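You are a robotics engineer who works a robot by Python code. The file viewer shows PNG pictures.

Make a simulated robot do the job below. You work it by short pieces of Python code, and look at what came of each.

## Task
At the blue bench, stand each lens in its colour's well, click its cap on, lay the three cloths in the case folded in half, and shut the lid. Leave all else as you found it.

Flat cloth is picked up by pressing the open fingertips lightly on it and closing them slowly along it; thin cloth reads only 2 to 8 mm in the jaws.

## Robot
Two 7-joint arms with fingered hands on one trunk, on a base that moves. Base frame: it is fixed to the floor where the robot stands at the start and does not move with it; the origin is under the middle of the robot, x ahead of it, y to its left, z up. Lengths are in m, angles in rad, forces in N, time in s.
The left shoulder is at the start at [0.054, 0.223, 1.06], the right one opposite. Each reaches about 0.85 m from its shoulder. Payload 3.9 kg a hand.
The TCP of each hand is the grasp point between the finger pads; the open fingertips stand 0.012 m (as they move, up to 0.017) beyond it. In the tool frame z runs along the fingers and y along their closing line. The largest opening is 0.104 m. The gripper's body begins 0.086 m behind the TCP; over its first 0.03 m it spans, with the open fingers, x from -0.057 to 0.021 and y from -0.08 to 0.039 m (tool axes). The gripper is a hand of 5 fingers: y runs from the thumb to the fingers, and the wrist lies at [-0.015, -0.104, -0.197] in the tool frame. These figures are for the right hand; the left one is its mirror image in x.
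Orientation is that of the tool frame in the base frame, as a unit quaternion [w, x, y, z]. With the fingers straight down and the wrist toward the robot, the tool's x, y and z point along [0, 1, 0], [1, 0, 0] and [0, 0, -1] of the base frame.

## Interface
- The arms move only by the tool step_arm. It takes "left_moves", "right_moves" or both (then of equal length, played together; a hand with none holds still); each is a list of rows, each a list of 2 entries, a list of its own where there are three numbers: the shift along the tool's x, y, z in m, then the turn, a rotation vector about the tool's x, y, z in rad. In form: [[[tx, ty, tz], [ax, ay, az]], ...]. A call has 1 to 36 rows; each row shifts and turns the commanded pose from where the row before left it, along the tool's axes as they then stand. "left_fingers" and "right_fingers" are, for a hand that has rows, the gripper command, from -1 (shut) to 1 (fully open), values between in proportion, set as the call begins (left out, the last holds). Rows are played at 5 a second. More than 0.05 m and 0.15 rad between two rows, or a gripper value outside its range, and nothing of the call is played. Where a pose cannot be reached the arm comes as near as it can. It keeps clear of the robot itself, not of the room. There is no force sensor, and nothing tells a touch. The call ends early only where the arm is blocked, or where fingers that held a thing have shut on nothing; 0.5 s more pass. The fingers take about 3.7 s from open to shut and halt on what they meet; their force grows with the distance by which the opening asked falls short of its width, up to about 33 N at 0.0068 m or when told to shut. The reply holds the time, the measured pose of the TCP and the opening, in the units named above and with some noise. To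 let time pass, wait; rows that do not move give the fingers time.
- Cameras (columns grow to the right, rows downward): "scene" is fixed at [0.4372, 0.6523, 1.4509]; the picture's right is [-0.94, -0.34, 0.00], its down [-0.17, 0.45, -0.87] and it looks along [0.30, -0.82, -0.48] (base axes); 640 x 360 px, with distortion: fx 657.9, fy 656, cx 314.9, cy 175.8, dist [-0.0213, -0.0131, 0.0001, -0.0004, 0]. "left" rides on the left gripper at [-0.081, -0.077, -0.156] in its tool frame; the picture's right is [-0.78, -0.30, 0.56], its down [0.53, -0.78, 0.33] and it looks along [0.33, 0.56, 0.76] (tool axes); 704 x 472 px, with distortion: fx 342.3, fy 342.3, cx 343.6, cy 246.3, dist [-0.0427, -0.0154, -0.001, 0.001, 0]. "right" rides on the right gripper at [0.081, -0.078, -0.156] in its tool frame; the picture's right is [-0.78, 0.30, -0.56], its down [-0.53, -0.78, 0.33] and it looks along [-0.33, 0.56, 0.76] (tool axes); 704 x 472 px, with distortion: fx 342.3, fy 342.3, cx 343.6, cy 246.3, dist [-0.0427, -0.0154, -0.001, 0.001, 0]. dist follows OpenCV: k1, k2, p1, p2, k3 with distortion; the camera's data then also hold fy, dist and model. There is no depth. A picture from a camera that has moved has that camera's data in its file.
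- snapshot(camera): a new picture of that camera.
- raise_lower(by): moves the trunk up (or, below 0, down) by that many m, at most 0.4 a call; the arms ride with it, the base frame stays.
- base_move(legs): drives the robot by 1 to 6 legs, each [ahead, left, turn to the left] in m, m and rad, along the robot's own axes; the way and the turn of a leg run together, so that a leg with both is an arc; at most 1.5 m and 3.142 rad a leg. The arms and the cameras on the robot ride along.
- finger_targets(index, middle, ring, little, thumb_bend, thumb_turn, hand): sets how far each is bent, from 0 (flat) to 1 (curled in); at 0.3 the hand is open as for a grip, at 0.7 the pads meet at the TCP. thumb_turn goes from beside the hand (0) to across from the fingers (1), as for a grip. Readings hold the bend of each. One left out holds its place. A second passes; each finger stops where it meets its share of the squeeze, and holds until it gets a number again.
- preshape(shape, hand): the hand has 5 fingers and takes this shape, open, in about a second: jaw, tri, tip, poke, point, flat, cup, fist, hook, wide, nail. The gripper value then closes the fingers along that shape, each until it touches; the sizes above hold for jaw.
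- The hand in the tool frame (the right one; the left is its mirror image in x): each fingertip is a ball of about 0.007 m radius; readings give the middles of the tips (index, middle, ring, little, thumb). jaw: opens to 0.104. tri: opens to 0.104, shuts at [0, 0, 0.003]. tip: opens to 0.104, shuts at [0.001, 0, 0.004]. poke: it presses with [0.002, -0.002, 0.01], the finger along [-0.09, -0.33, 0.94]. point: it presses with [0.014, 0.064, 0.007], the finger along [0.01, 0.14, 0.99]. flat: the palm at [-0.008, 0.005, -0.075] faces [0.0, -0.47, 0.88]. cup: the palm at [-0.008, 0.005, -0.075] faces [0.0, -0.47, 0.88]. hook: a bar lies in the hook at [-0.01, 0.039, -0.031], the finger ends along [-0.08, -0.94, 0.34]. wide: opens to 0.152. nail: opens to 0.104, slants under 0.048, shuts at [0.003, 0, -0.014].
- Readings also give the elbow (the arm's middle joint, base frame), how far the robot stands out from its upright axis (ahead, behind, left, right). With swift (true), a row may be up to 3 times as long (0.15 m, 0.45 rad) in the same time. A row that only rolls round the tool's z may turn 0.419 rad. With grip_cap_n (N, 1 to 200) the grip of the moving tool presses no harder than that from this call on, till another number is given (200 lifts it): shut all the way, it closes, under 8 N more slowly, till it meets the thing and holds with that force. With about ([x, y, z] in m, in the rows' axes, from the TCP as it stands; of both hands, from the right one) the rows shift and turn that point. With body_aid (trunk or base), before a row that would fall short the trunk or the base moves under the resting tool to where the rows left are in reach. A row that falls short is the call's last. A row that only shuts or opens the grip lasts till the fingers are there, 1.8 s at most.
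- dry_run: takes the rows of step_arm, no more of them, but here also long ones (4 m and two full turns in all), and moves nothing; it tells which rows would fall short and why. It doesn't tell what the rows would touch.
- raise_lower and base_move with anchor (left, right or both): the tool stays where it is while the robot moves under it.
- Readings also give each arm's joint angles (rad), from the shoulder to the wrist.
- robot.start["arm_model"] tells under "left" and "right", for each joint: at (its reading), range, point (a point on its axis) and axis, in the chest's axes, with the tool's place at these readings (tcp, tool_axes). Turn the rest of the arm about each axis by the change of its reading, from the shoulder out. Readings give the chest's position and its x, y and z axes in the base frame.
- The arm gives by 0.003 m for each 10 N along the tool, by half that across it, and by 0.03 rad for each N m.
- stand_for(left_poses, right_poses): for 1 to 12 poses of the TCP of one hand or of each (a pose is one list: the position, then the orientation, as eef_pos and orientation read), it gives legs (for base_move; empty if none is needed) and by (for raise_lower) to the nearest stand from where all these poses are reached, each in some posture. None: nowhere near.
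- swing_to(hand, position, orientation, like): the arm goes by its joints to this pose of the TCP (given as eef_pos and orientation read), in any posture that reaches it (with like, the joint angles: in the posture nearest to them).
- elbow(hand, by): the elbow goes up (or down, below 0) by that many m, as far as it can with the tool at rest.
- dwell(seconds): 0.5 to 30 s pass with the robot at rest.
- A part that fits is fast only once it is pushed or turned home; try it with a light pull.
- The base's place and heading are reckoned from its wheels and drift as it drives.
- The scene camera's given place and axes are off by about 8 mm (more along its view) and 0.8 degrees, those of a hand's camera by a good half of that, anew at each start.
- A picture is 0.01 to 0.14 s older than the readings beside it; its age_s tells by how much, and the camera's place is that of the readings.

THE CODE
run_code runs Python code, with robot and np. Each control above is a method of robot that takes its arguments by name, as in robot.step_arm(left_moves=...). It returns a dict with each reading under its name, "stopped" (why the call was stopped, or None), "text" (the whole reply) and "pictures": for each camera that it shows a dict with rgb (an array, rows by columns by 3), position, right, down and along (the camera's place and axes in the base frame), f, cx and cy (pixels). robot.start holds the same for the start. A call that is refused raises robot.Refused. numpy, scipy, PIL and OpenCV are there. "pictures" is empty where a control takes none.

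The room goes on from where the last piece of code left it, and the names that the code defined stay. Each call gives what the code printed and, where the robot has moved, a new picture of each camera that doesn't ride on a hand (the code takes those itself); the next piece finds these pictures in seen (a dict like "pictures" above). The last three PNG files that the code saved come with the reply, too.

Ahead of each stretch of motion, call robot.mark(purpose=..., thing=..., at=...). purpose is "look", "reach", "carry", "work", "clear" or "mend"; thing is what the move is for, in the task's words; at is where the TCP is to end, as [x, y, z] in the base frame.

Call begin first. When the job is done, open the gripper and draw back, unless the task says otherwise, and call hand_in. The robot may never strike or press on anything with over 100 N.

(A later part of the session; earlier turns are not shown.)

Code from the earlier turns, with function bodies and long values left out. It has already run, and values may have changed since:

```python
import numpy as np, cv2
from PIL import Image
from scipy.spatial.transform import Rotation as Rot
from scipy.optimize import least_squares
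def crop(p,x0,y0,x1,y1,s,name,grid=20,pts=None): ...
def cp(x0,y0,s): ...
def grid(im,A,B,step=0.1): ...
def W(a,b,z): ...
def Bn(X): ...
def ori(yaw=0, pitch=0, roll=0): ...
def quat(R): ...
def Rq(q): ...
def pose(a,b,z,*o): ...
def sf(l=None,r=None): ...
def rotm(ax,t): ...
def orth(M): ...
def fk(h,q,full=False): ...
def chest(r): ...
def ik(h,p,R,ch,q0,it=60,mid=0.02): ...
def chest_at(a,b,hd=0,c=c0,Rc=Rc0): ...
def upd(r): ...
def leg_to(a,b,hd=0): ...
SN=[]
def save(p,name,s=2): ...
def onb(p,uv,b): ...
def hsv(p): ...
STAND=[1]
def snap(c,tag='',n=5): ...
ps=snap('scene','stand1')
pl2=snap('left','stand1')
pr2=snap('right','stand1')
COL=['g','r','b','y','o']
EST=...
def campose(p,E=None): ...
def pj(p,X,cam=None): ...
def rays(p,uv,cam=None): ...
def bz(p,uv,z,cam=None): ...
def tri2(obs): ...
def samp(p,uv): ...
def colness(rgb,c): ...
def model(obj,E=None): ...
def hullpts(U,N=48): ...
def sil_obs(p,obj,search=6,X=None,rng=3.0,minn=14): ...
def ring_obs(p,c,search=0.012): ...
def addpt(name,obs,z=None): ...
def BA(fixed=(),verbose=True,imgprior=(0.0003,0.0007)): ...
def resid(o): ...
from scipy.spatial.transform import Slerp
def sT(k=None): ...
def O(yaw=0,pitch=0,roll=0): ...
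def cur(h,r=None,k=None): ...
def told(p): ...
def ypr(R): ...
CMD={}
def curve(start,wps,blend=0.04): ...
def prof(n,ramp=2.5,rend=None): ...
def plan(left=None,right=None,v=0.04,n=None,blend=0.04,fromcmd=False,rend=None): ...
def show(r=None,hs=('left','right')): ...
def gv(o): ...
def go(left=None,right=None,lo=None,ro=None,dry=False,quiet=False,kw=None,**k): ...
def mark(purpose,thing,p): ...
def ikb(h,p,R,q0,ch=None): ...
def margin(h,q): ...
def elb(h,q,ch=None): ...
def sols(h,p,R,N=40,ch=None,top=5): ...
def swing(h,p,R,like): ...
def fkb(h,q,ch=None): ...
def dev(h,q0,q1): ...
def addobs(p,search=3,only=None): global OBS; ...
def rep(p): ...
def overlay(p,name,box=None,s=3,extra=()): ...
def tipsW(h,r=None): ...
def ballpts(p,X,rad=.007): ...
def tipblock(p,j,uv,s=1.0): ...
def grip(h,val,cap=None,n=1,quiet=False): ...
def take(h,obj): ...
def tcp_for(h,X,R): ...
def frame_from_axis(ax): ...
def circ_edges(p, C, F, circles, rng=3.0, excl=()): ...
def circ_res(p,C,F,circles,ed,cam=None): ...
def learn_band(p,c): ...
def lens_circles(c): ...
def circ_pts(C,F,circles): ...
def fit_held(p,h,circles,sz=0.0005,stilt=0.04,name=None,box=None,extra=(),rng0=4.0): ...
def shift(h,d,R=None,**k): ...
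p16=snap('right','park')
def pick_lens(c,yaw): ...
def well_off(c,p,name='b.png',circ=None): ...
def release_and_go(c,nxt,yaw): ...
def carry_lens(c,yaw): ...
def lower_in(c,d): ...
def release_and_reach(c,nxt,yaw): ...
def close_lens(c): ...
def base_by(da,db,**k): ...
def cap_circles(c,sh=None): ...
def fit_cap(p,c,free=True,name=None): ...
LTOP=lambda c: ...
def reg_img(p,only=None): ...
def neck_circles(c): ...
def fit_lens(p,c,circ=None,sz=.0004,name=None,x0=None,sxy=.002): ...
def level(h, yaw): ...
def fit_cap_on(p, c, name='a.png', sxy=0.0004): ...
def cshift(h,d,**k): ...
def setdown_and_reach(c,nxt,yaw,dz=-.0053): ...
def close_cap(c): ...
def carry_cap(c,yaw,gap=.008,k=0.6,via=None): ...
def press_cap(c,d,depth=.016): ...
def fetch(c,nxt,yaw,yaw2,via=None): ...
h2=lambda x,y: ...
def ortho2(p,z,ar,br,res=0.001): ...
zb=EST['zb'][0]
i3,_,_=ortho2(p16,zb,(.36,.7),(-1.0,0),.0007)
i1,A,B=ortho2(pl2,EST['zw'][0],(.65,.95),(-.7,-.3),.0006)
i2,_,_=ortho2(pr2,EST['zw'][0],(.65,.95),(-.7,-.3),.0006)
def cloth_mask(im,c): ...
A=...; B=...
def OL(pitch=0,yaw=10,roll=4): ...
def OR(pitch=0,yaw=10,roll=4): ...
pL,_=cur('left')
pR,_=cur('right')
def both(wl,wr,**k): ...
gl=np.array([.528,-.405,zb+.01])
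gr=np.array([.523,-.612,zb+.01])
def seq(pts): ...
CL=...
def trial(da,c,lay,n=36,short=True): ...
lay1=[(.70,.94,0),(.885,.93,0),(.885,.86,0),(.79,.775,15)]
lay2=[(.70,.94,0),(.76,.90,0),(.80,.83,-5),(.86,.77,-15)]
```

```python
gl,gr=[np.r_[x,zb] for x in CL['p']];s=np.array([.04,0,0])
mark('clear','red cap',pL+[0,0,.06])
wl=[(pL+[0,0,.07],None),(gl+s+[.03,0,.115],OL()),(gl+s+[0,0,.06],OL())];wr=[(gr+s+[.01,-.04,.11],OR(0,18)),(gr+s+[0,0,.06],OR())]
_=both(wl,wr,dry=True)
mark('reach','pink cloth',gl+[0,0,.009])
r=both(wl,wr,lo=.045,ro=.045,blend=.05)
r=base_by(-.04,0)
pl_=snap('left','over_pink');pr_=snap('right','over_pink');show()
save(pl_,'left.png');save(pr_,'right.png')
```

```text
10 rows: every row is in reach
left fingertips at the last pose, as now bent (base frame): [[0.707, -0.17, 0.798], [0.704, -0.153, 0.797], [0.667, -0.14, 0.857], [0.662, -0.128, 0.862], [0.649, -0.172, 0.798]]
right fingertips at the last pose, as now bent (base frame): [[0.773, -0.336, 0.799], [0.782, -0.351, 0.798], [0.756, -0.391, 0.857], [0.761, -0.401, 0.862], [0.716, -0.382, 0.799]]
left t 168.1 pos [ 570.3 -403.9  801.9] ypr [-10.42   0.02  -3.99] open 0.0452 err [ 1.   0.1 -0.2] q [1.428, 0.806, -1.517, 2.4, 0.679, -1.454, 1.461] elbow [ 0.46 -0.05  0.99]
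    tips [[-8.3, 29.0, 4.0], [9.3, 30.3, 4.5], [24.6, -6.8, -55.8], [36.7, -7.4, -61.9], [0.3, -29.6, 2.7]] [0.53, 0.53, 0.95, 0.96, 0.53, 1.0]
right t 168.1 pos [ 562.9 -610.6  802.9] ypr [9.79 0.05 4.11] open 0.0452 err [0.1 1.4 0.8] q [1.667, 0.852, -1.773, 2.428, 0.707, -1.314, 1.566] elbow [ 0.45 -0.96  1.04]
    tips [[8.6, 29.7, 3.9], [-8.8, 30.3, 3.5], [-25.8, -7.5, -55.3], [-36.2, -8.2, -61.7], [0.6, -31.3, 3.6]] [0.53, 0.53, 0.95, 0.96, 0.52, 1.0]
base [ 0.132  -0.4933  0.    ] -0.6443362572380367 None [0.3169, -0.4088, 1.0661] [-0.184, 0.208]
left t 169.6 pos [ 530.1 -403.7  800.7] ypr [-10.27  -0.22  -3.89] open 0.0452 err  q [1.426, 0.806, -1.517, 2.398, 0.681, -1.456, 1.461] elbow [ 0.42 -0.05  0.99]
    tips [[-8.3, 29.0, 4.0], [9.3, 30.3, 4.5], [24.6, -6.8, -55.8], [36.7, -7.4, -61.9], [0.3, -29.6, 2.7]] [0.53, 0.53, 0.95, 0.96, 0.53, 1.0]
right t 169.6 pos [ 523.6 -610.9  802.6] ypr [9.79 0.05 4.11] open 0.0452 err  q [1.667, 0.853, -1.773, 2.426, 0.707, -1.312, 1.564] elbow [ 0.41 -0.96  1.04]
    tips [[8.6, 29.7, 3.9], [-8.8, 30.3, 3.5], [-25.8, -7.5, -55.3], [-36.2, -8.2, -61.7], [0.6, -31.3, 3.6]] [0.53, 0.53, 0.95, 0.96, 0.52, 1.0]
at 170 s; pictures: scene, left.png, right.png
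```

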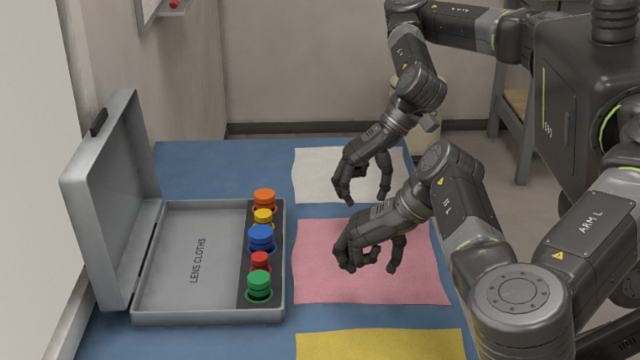

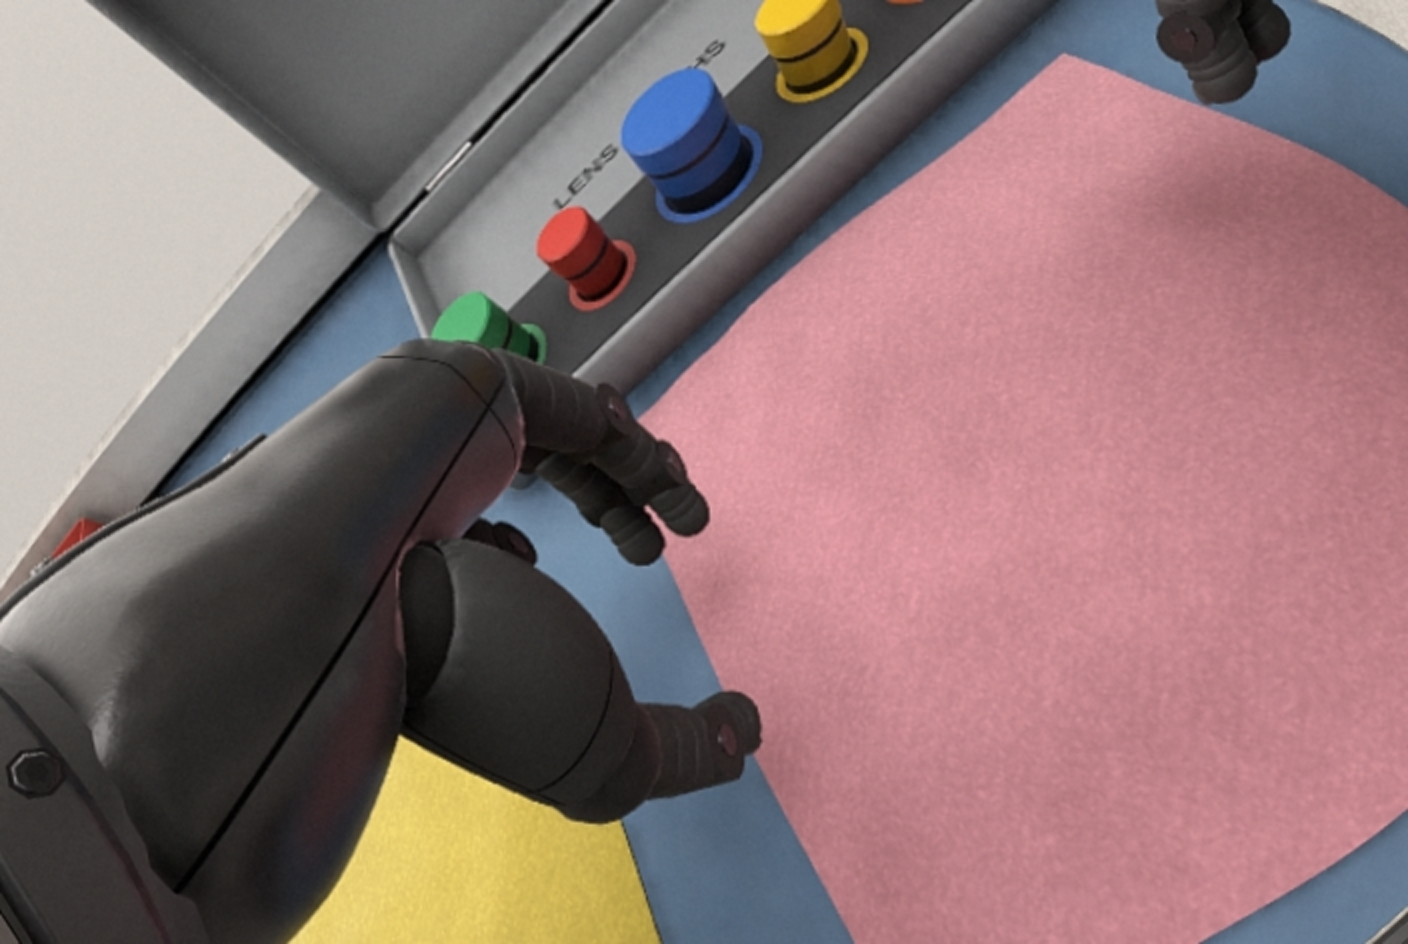

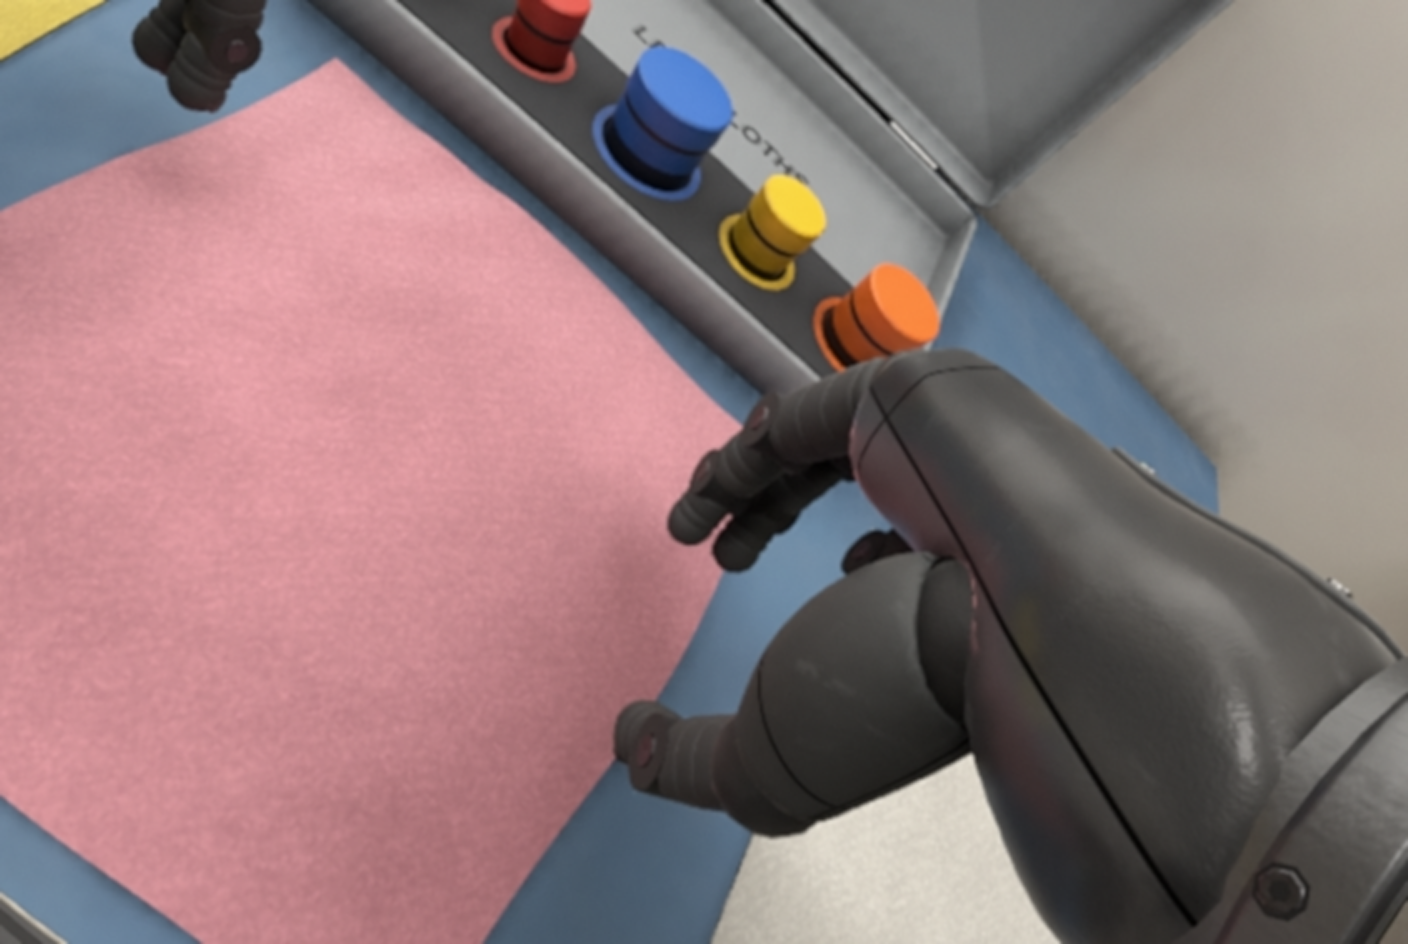

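```python
def reg_stand(pts,imgs=()):
    k='stand%d'%STAND[0];x0=EST[k].copy();ob=[]
    def f(x):
        EST[k]=x;r_=[(pj(p,X)[0]-np.array(uv))/1.0 for p,X,uv in pts]+[resid(o)/.7*.5 for o in ob]
        return np.r_[np.concatenate(r_),(x-x0)/np.array([.005,.005,.01])]
    EST[k]=least_squares(f,x0,x_scale=1e-3,loss='soft_l1').x
    for p in imgs: ob+=[o for o in [ring_obs(p,c,.004) for c in COL] if o]
    s=least_squares(f,EST[k],x_scale=1e-3,loss='soft_l1');EST[k]=s.x;print(k,np.round(s.x*1000,1),len(ob),np.round(s.fun[:2*len(pts)],1))
reg_stand([(pl_,EST['flat_pFR'],h2(1065,53)),(pr_,EST['flat_pFL'],h2(337,58))],[pl_,pr_])
r=both([(gl+[0,0,.009],OL(1))],[(gr+[0,0,.009],OR(1))],v=.02,rend=5)
for h in('left','right'):print(h,np.round((tipsW(h)[[0,1,4]]-[0,0,zb])*1000,1).tolist())
pl_=snap('left','on_pink');pr_=snap('right','on_pink')
def duo(pl_,pr_,name='a.png',s=2):
    Image.fromarray(cv2.resize(np.hstack([pl_['rgb'][120:472,230:630],pr_['rgb'][120:472,70:470]]),None,fx=s,fy=s,interpolation=cv2.INTER_CUBIC)).save(name)
duo(pl_,pr_)
```

```text
stand3 [-0.2 -0.4  3.5] 2 [ 0.3 -0.5 -0.6 -0.6]
left t 170.8 pos [ 528.7 -404.6  752.9] ypr [-9.82  1.06 -4.01] open 0.0456 err [-0.6 -0.6  1.8] q [1.302, 0.805, -1.585, 2.354, 0.485, -1.393, 1.484] elbow [ 0.41 -0.05  0.96]
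    tips [[-8.3, 29.0, 4.0], [9.3, 30.3, 4.5], [24.6, -6.8, -55.8], [36.7, -7.4, -61.9], [0.3, -29.6, 2.7]] [0.53, 0.53, 0.95, 0.96, 0.52, 1.0]
right t 170.8 pos [ 522.  -611.9  752.9] ypr [9.94 0.94 3.95] open 0.0452 err [-0.8  0.1  1.8] q [1.525, 0.838, -1.834, 2.379, 0.499, -1.278, 1.599] elbow [ 0.4  -0.95  1.01]
    tips [[8.6, 29.7, 3.9], [-8.8, 30.3, 3.5], [-25.8, -7.5, -55.3], [-36.2, -8.2, -61.7], [0.6, -31.3, 3.6]] [0.53, 0.53, 0.95, 0.96, 0.52, 1.0]
left [[555.9, -417.9, 7.9], [560.2, -400.9, 6.2], [499.6, -399.4, 7.6]]
right [[549.7, -598.0, 8.0], [553.3, -615.0, 7.2], [491.0, -616.4, 6.8]]
at 171 s; pictures: scene, a.png
```

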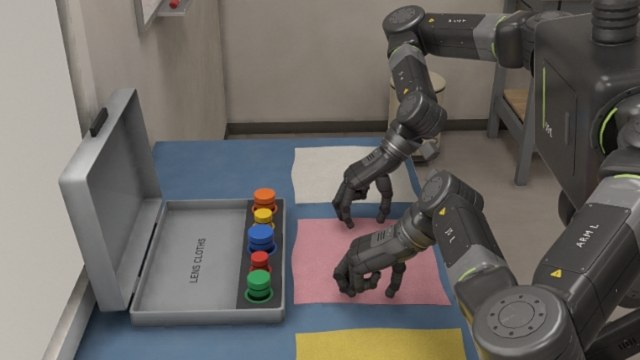

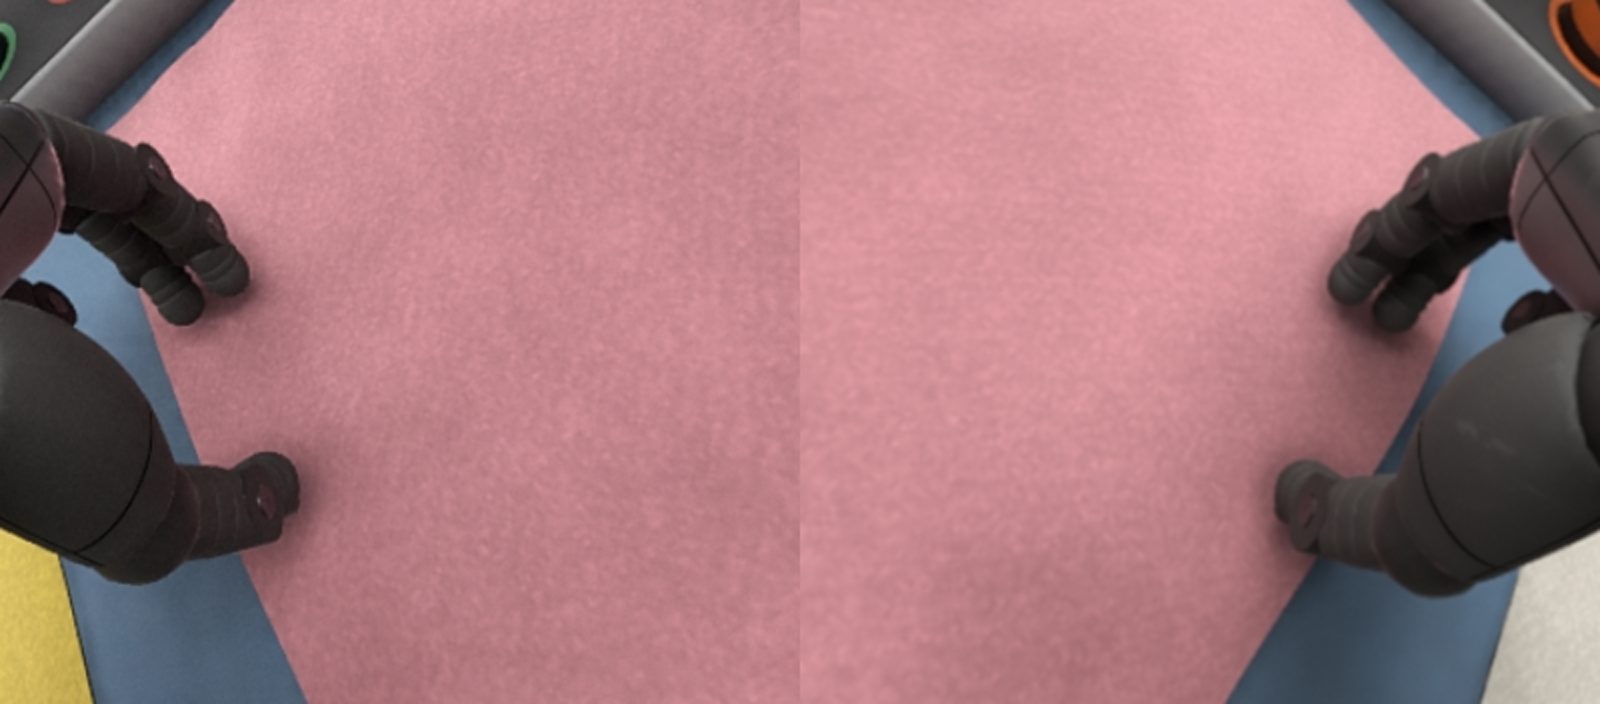

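```python
def cboth(dl,dr=None,**k):
    dr=dl if dr is None else dr
    return go(left=[(CMD['left'][0]+np.array(dl),CMD['left'][1])],right=[(CMD['right'][0]+np.array(dr),CMD['right'][1])],fromcmd=True,**k)
mark('work','pink cloth',gl+[0,0,.010])
r=cboth([0,0,-.001],n=3,lo=.022,ro=.022,kw=dict(grip_cap_n=20))
pl_=snap('left','half_pink');pr_=snap('right','half_pink');duo(pl_,pr_)
```

```text
left t 172.5 pos [ 529.6 -404.3  753. ] ypr [-9.82  1.06 -4.01] open 0.0224 err [ 0.3 -0.3  2.9] q [1.302, 0.805, -1.583, 2.354, 0.485, -1.393, 1.482] elbow [ 0.41 -0.05  0.96]
    tips [[-8.3, 17.3, 4.0], [8.9, 18.5, 3.5], [25.4, -7.3, -55.1], [36.7, -7.4, -61.9], [0.6, -19.7, 2.4]] [0.61, 0.61, 0.95, 0.96, 0.61, 1.0]
right t 172.5 pos [ 523.2 -611.6  752.5] ypr [9.94 0.99 3.85] open 0.0201 err [0.4 0.4 2.4] q [1.524, 0.838, -1.834, 2.377, 0.496, -1.276, 1.599] elbow [ 0.4  -0.95  1.01]
    tips [[8.5, 18.7, 4.0], [-9.0, 17.3, 3.4], [-24.2, -6.6, -55.4], [-36.2, -8.2, -61.7], [0.6, -15.5, 2.8]] [0.61, 0.62, 0.95, 0.97, 0.63, 1.0]
STOPPED stopped in row 3 (right hand): the held thing left the tool; the commanded pose is now the measured one
at 172 s; pictures: scene, a.png
```

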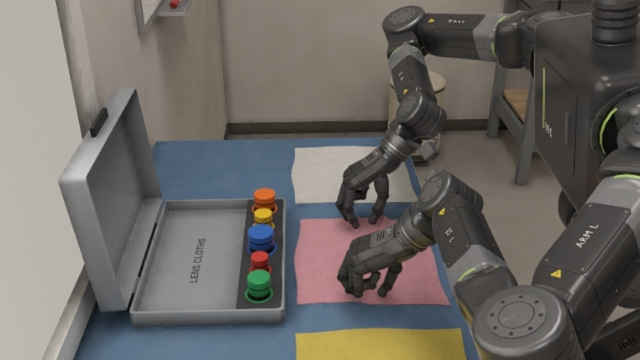

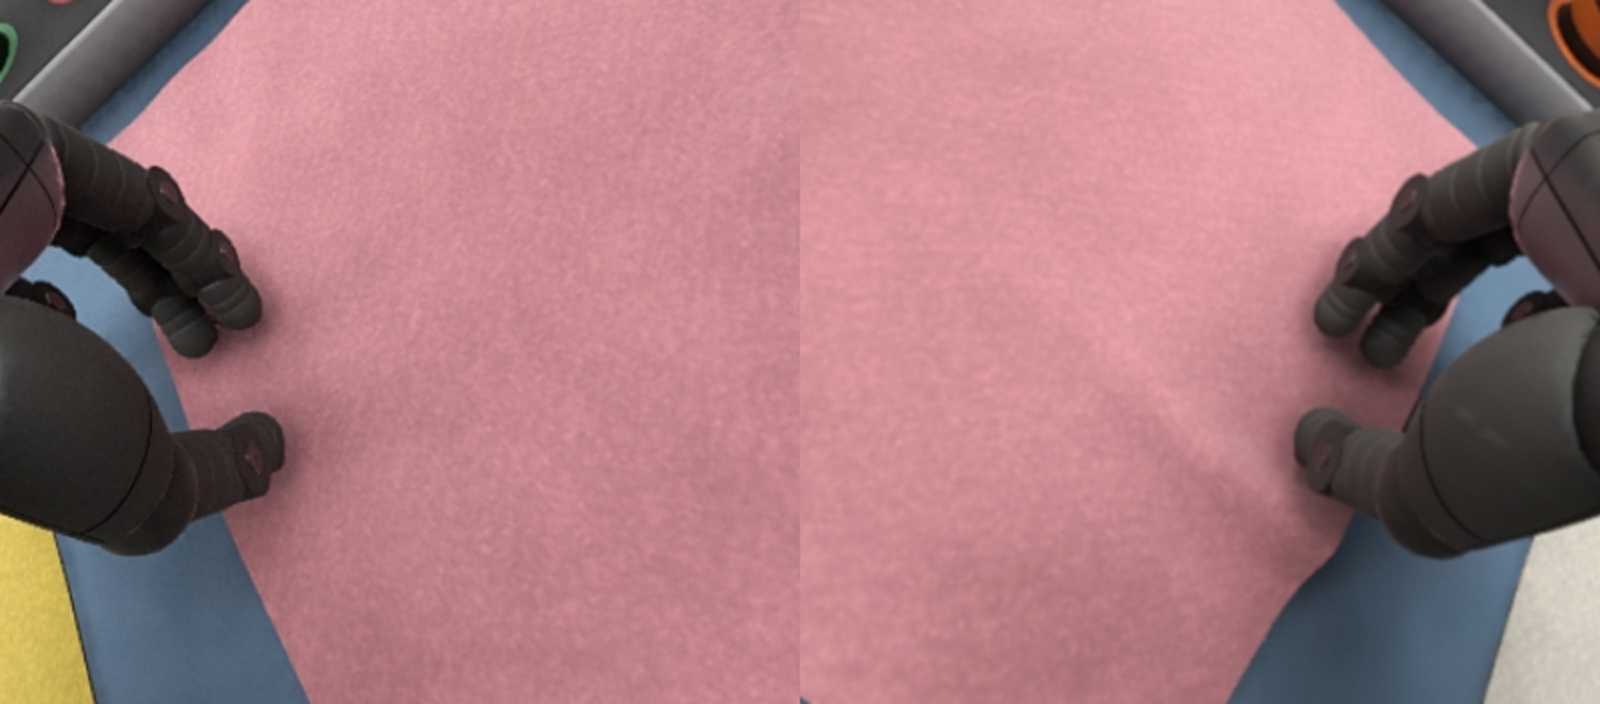

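```python
ps_=snap('scene','half_pink')
def orthos(ims,z,ar,br,res=.0007,name='a.png',step=.05):
    o=[ortho2(p,z,ar,br,res) for p in ims];Image.fromarray(np.hstack([grid(*x,step) for x in o])).save(name)
orthos([pl_,pr_,ps_],zb+.001,(.38,.68),(-.66,-.36),.0006)
orthos([SN[pl_['i']-2],SN[pr_['i']-2],ps],zb+.001,(.38,.68),(-.66,-.36),.0006,'b.png')
for h in('left','right'):print(h,np.round((tipsW(h)[[0,1,4]]-[0,0,zb])*1000,1).tolist())
print(r['text'])
```

```text
left [[545.2, -415.7, 7.8], [549.3, -399.0, 7.1], [510.3, -400.6, 8.1]]
right [[540.2, -599.7, 7.3], [541.9, -617.2, 6.7], [507.9, -613.5, 7.4]]
t: 172.5
left_eef_pos: [0.6409, -0.1811, 0.753]
left_orientation: [0.033, 0.633, 0.774, -0.015]
left_opening: 0.0224
left_shape: tri
left_bend: [0.61, 0.61, 0.95, 0.96, 0.61, 1.0]
left_fingertips: [[-0.0083, 0.0173, 0.004], [0.0089, 0.0185, 0.0035], [0.0254, -0.0073, -0.0551], [0.0367, -0.0074, -0.0619], [0.0006, -0.0197, 0.0024]]
left_joint angles: [1.302, 0.805, -1.583, 2.354, 0.485, -1.393, 1.482]
left_elbow: [0.4, 0.099, 0.961]
right_eef_pos: [0.7103, -0.3765, 0.7525]
right_orientation: [-0.025, 0.49, 0.871, 0.024]
right_opening: 0.0201
right_shape: tri
right_bend: [0.61, 0.62, 0.95, 0.97, 0.63, 1.0]
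right_fingertips: [[0.0085, 0.0187, 0.004], [-0.009, 0.0173, 0.0034], [-0.0242, -0.0066, -0.0554], [-0.0362, -0.0082, -0.0617], [0.0006, -0.0155, 0.0028]]
right_joint angles: [1.524, 0.838, -1.834, 2.377, 0.496, -1.276, 1.599]
right_elbow: [0.7259, -0.739, 1.009]
left joints allow a turn about the tool's z of: [4.363, -1.396]
right joints allow a turn about the tool's z of: [1.571, -0.873]
trunk travel left (down, up): [-0.184, 0.207]
robot x, y, heading: [0.3036, -0.4106, 0.364]
stands out: [0.46, 0.42, 0.51, 0.52]
chest position: [0.3161, -0.409, 1.0663]
chest axes: [[0.9237, 0.3505, -0.1544], [-0.3548, 0.935, 0.0], [0.1444, 0.0548, 0.988]]
stopped in row 3 (right hand): the held thing left the tool; the commanded pose is now the measured one
at 172 s; pictures: a.png, b.png
```

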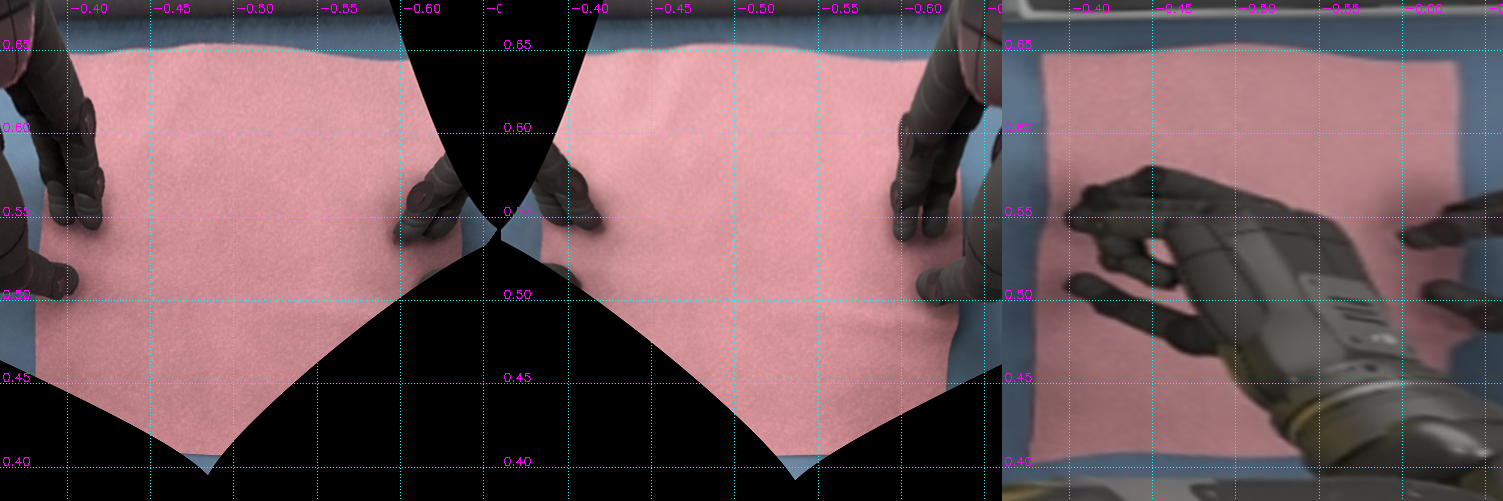

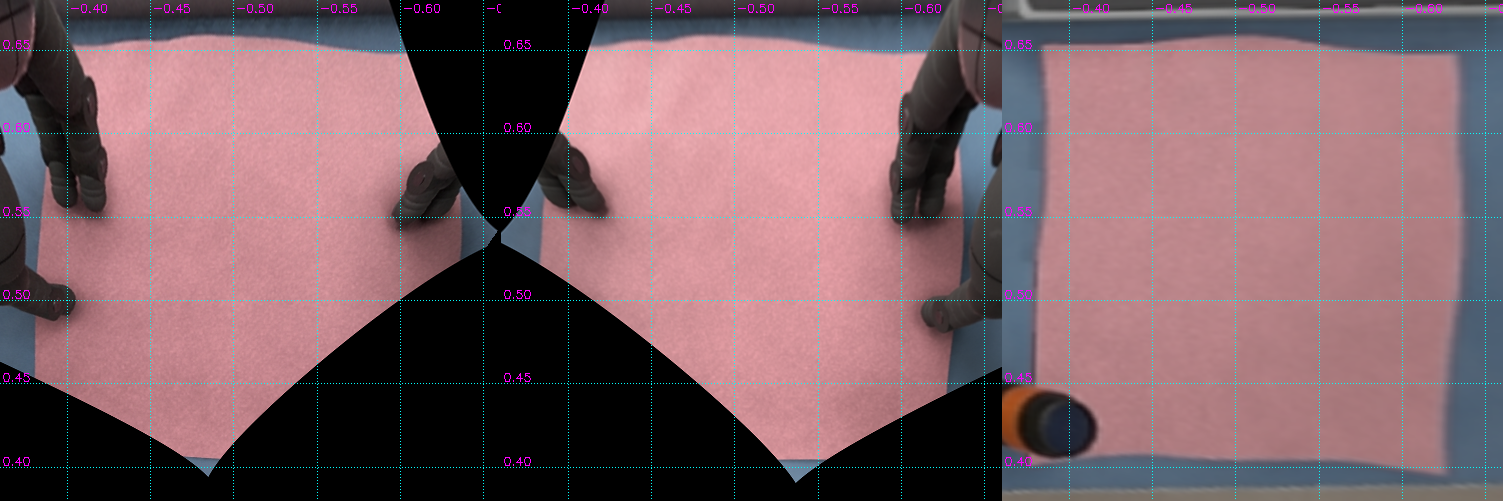

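```python
a_,_=cur('left');b_,_=cur('right')
r=both([(a_+[0,0,-.0012],OL(3.5))],[(b_+[0,0,-.0012],OR(3.5))],n=2)
def grip2(o,cap=None,n=1):
    kw=dict(left_moves=[[[0,0,0],[0,0,0]]]*n,right_moves=[[[0,0,0],[0,0,0]]]*n,left_fingers=gv(o),right_fingers=gv(o))
    if cap:kw['grip_cap_n']=cap
    r=upd(robot.step_arm(**kw));show(r);return r
r=grip2(0,cap=20)
pl_=snap('left','shut_pink');pr_=snap('right','shut_pink');ps_=snap('scene','shut_pink');duo(pl_,pr_,'b.png')
orthos([pl_,pr_,ps_],zb+.001,(.38,.68),(-.66,-.36),.0006)
```

```text
left t 173.4 pos [ 528.2 -403.8  753.9] ypr [-9.98  3.36 -3.92] open 0.022 err [-1.4  0.5  2.1] q [1.285, 0.813, -1.593, 2.374, 0.422, -1.396, 1.496] elbow [ 0.41 -0.05  0.96]
    tips [[-8.3, 17.3, 4.0], [8.9, 18.5, 3.5], [25.4, -7.3, -55.1], [36.7, -7.4, -61.9], [0.6, -19.7, 2.4]] [0.61, 0.61, 0.95, 0.96, 0.62, 1.0]
right t 173.4 pos [ 523.3 -611.4  753.4] ypr [9.95 3.6  4.13] open 0.0224 err [0.1 0.2 2.1] q [1.501, 0.846, -1.84, 2.395, 0.421, -1.285, 1.621] elbow [ 0.4  -0.96  1.  ]
    tips [[8.5, 18.7, 4.0], [-9.1, 21.3, 5.6], [-24.2, -6.6, -55.4], [-36.2, -8.2, -61.7], [-0.1, -19.0, 2.9]] [0.61, 0.59, 0.95, 0.96, 0.61, 1.0]
left t 176.0 pos [ 528.8 -404.1  751.1] ypr [-9.98  3.38 -3.76] open 0.0 err [-0.7  0.3 -0.7] q [1.279, 0.812, -1.597, 2.372, 0.41, -1.396, 1.499] elbow [ 0.4  -0.05  0.96]
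    tips [[-9.0, -2.2, 3.2], [8.9, -5.0, 1.3], [25.4, -6.0, -64.4], [36.8, -6.3, -70.1], [-0.8, -7.7, 0.8]] [0.71, 0.73, 1.0, 1.0, 0.68, 1.0]
right t 176.0 pos [ 521.5 -610.7  751. ] ypr [9.96 3.34 4.12] open 0.0 err [-1.7  0.9 -0.3] q [1.496, 0.843, -1.841, 2.398, 0.414, -1.292, 1.627] elbow [ 0.4  -0.95  1.  ]
    tips [[9.3, 0.0, 2.2], [-8.2, -5.0, -0.1], [-24.5, -5.2, -64.9], [-37.7, -5.2, -70.5], [1.1, -4.8, 0.2]] [0.71, 0.74, 1.0, 1.0, 0.68, 1.0]
STOPPED stopped in row 1 (left hand): the held thing left the tool; the commanded pose is now the measured one
at 176 s; pictures: scene, b.png, a.png
```

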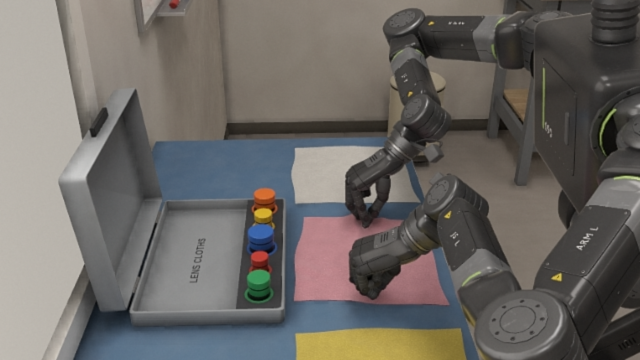

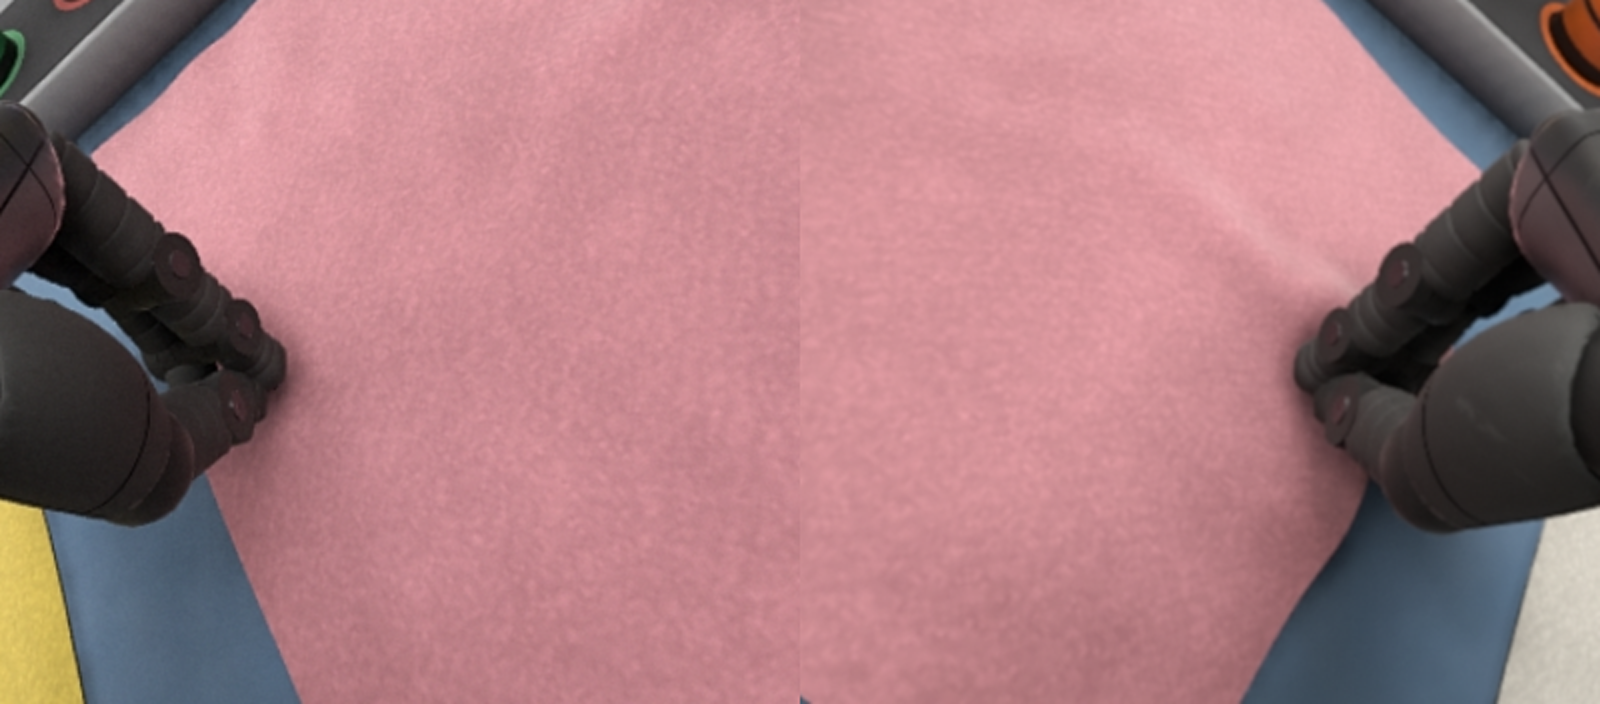

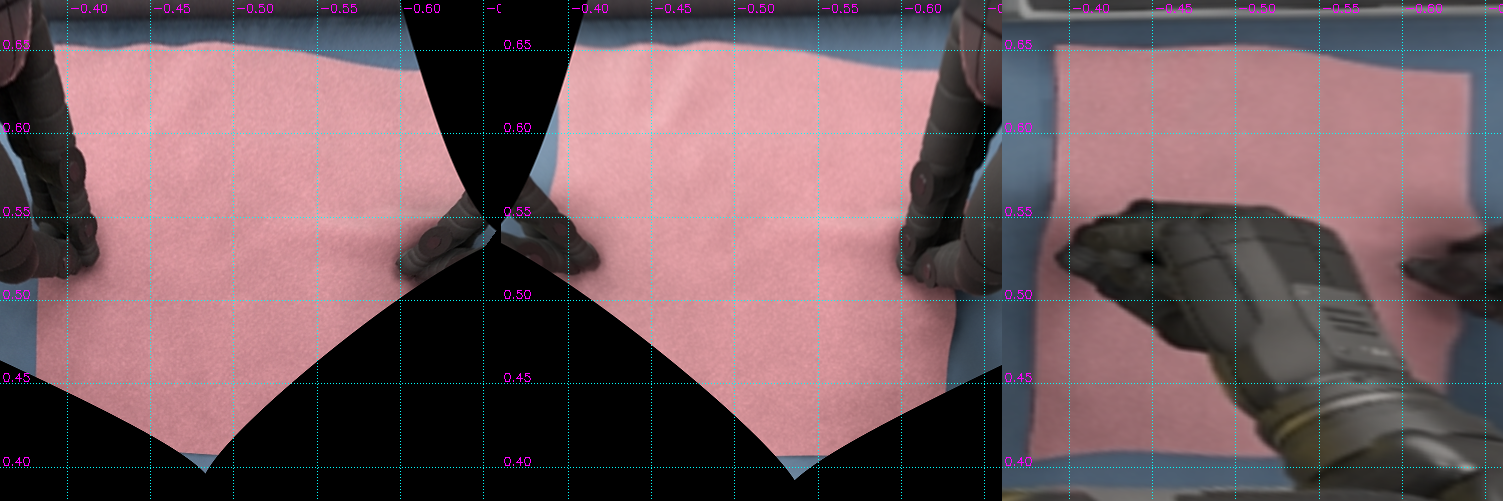

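```python
mark('mend','pink cloth',gl+[0,0,.04])
def OL(pitch=0,yaw=0,roll=13): return O(-yaw,pitch,-roll)
def OR(pitch=0,yaw=0,roll=13): return O(yaw,pitch,roll)
a_,_=cur('left');b_,_=cur('right')
wl=[(a_+[0,0,.012],None),(np.array([.529,-.408,zb+.04]),OL())];wr=[(b_+[0,0,.012],None),(np.array([.522,-.609,zb+.04]),OR())]
_=both(wl,wr,dry=True)
r=both(wl,wr,v=.02)
pl_=snap('left','up_pink');pr_=snap('right','up_pink');ps_=snap('scene','up_pink');duo(pl_,pr_,'b.png')
orthos([pl_,pr_,ps_],zb+.001,(.38,.68),(-.66,-.36),.0006)
```

```text
4 rows: every row is in reach
left fingertips at the last pose, as now bent (base frame): [[0.643, -0.194, 0.781], [0.634, -0.179, 0.779], [0.622, -0.151, 0.84], [0.617, -0.139, 0.842], [0.635, -0.189, 0.781]]
right fingertips at the last pose, as now bent (base frame): [[0.705, -0.366, 0.781], [0.707, -0.385, 0.78], [0.718, -0.413, 0.839], [0.723, -0.425, 0.842], [0.703, -0.375, 0.781]]
left t 178.0 pos [ 529.  -408.4  781.7] ypr [  0.1   -0.02 -13.21] open 0.0019 err [-0.  -0.4 -0.4] q [1.274, 0.84, -1.47, 2.407, 0.543, -1.422, 1.658] elbow [ 0.4  -0.05  0.96]
    tips [[-9.9, 1.6, 3.4], [10.3, 0.9, 2.6], [25.3, -5.5, -62.4], [37.3, -7.0, -67.0], [-0.5, -4.4, -0.2]] [0.71, 0.72, 1.0, 1.0, 0.67, 1.0]
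right t 178.0 pos [ 522.4 -609.3  782.2] ypr [-0.06  0.06 13.12] open 0.0019 err [ 0.4 -0.3  0.1] q [1.506, 0.899, -1.724, 2.431, 0.56, -1.297, 1.763] elbow [ 0.39 -0.97  1.01]
    tips [[9.1, 2.7, 3.9], [-9.9, 2.7, 3.6], [-25.5, -5.1, -60.8], [-35.0, -6.4, -66.6], [0.6, -8.3, 1.1]] [0.7, 0.71, 0.99, 1.0, 0.66, 1.0]
at 178 s; pictures: scene, b.png, a.png
```

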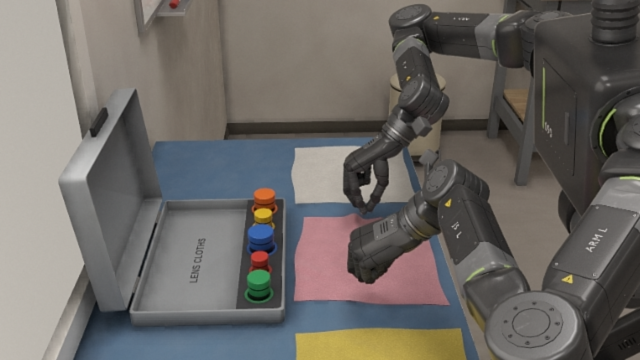

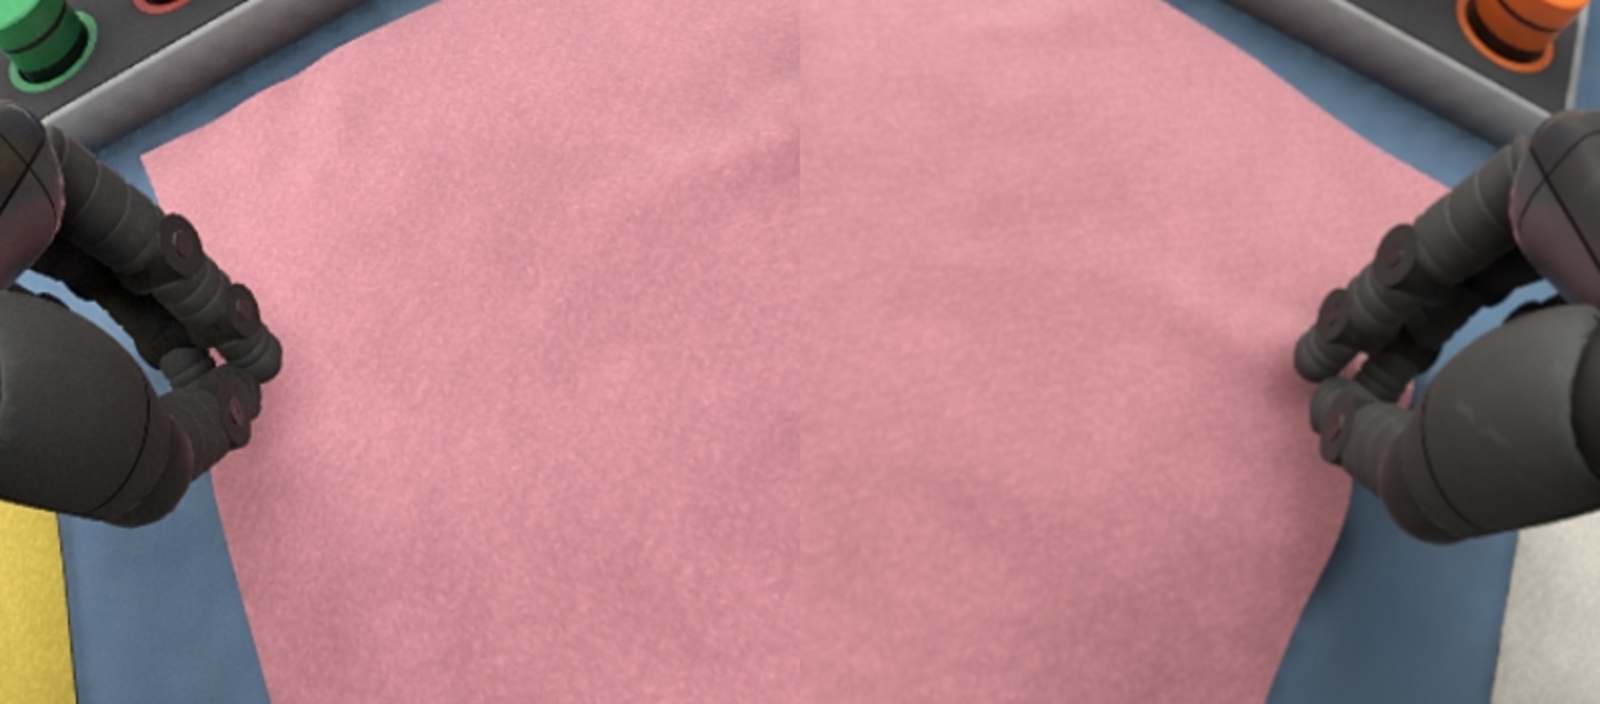

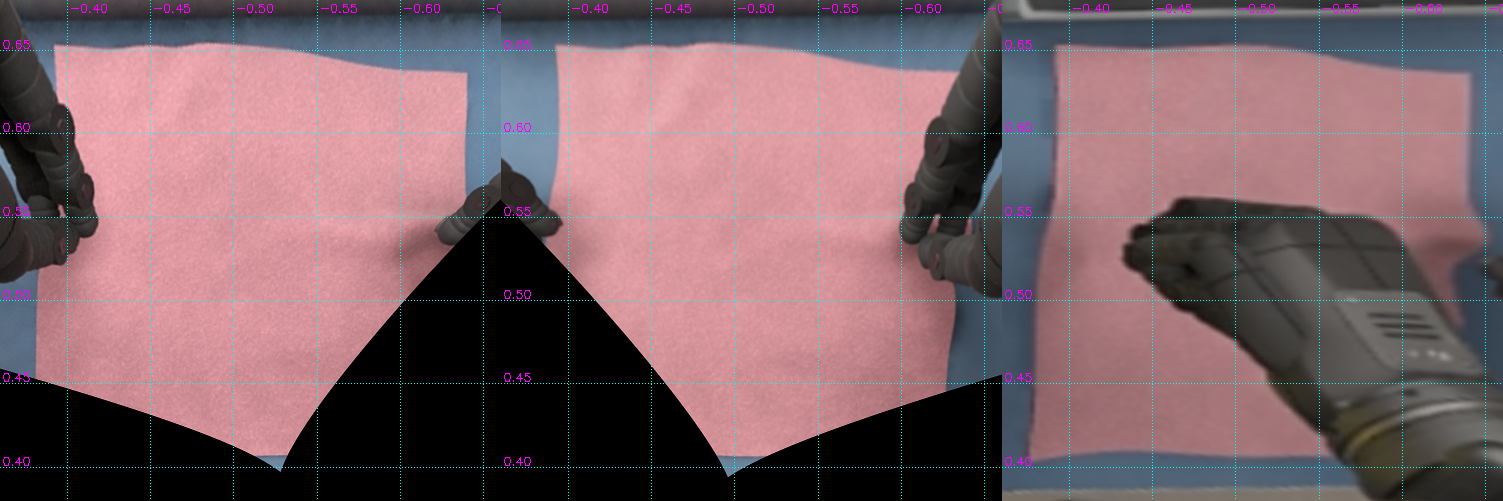

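```python
r=upd(robot.preshape(shape='tip',hand='left'));r=upd(robot.preshape(shape='tip',hand='right'));show()
pl_=snap('left','tip_open');pr_=snap('right','tip_open');duo(pl_,pr_,'b.png')
for h in('left','right'):print(h,np.round((tipsW(h)-[0,0,zb])*1000,1).tolist())
ps_=snap('scene','tip_open');crop(ps_,280,130,480,320,5,'a.png')
```

```text
left t 179.8 pos [ 529.  -408.4  781.8] ypr [  0.1    0.01 -13.06] open 0.0958 err [ 0.  -0.4 -0.3] q [1.274, 0.84, -1.47, 2.407, 0.543, -1.422, 1.658] elbow [ 0.4  -0.05  0.96]
    tips [[0.5, 58.1, 1.6], [9.7, -4.3, -47.2], [25.0, -7.1, -55.2], [36.1, -8.4, -62.1], [0.3, -59.4, 1.5]] [0.31, 0.93, 0.95, 0.96, 0.18, 0.97]
right t 179.8 pos [ 522.2 -609.3  782.1] ypr [-0.07  0.13 13.03] open 0.0969 err [ 0.2 -0.3  0. ] q [1.506, 0.897, -1.726, 2.431, 0.559, -1.297, 1.763] elbow [ 0.39 -0.97  1.01]
    tips [[1.1, 57.0, 3.1], [-10.5, -4.3, -44.6], [-24.1, -7.7, -55.7], [-35.7, -8.5, -62.7], [-1.1, -58.0, 2.4]] [0.31, 0.92, 0.96, 0.97, 0.34, 0.98]
left [[587.1, -408.2, 38.1], [524.7, -388.3, 83.5], [521.9, -371.6, 87.8], [520.5, -359.3, 92.1], [469.6, -408.6, 38.2]]
right [[579.2, -607.6, 37.4], [517.8, -629.6, 81.1], [514.4, -645.3, 88.8], [513.5, -658.2, 93.0], [464.2, -609.7, 37.3]]
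at 184 s; pictures: scene, b.png, a.png
```

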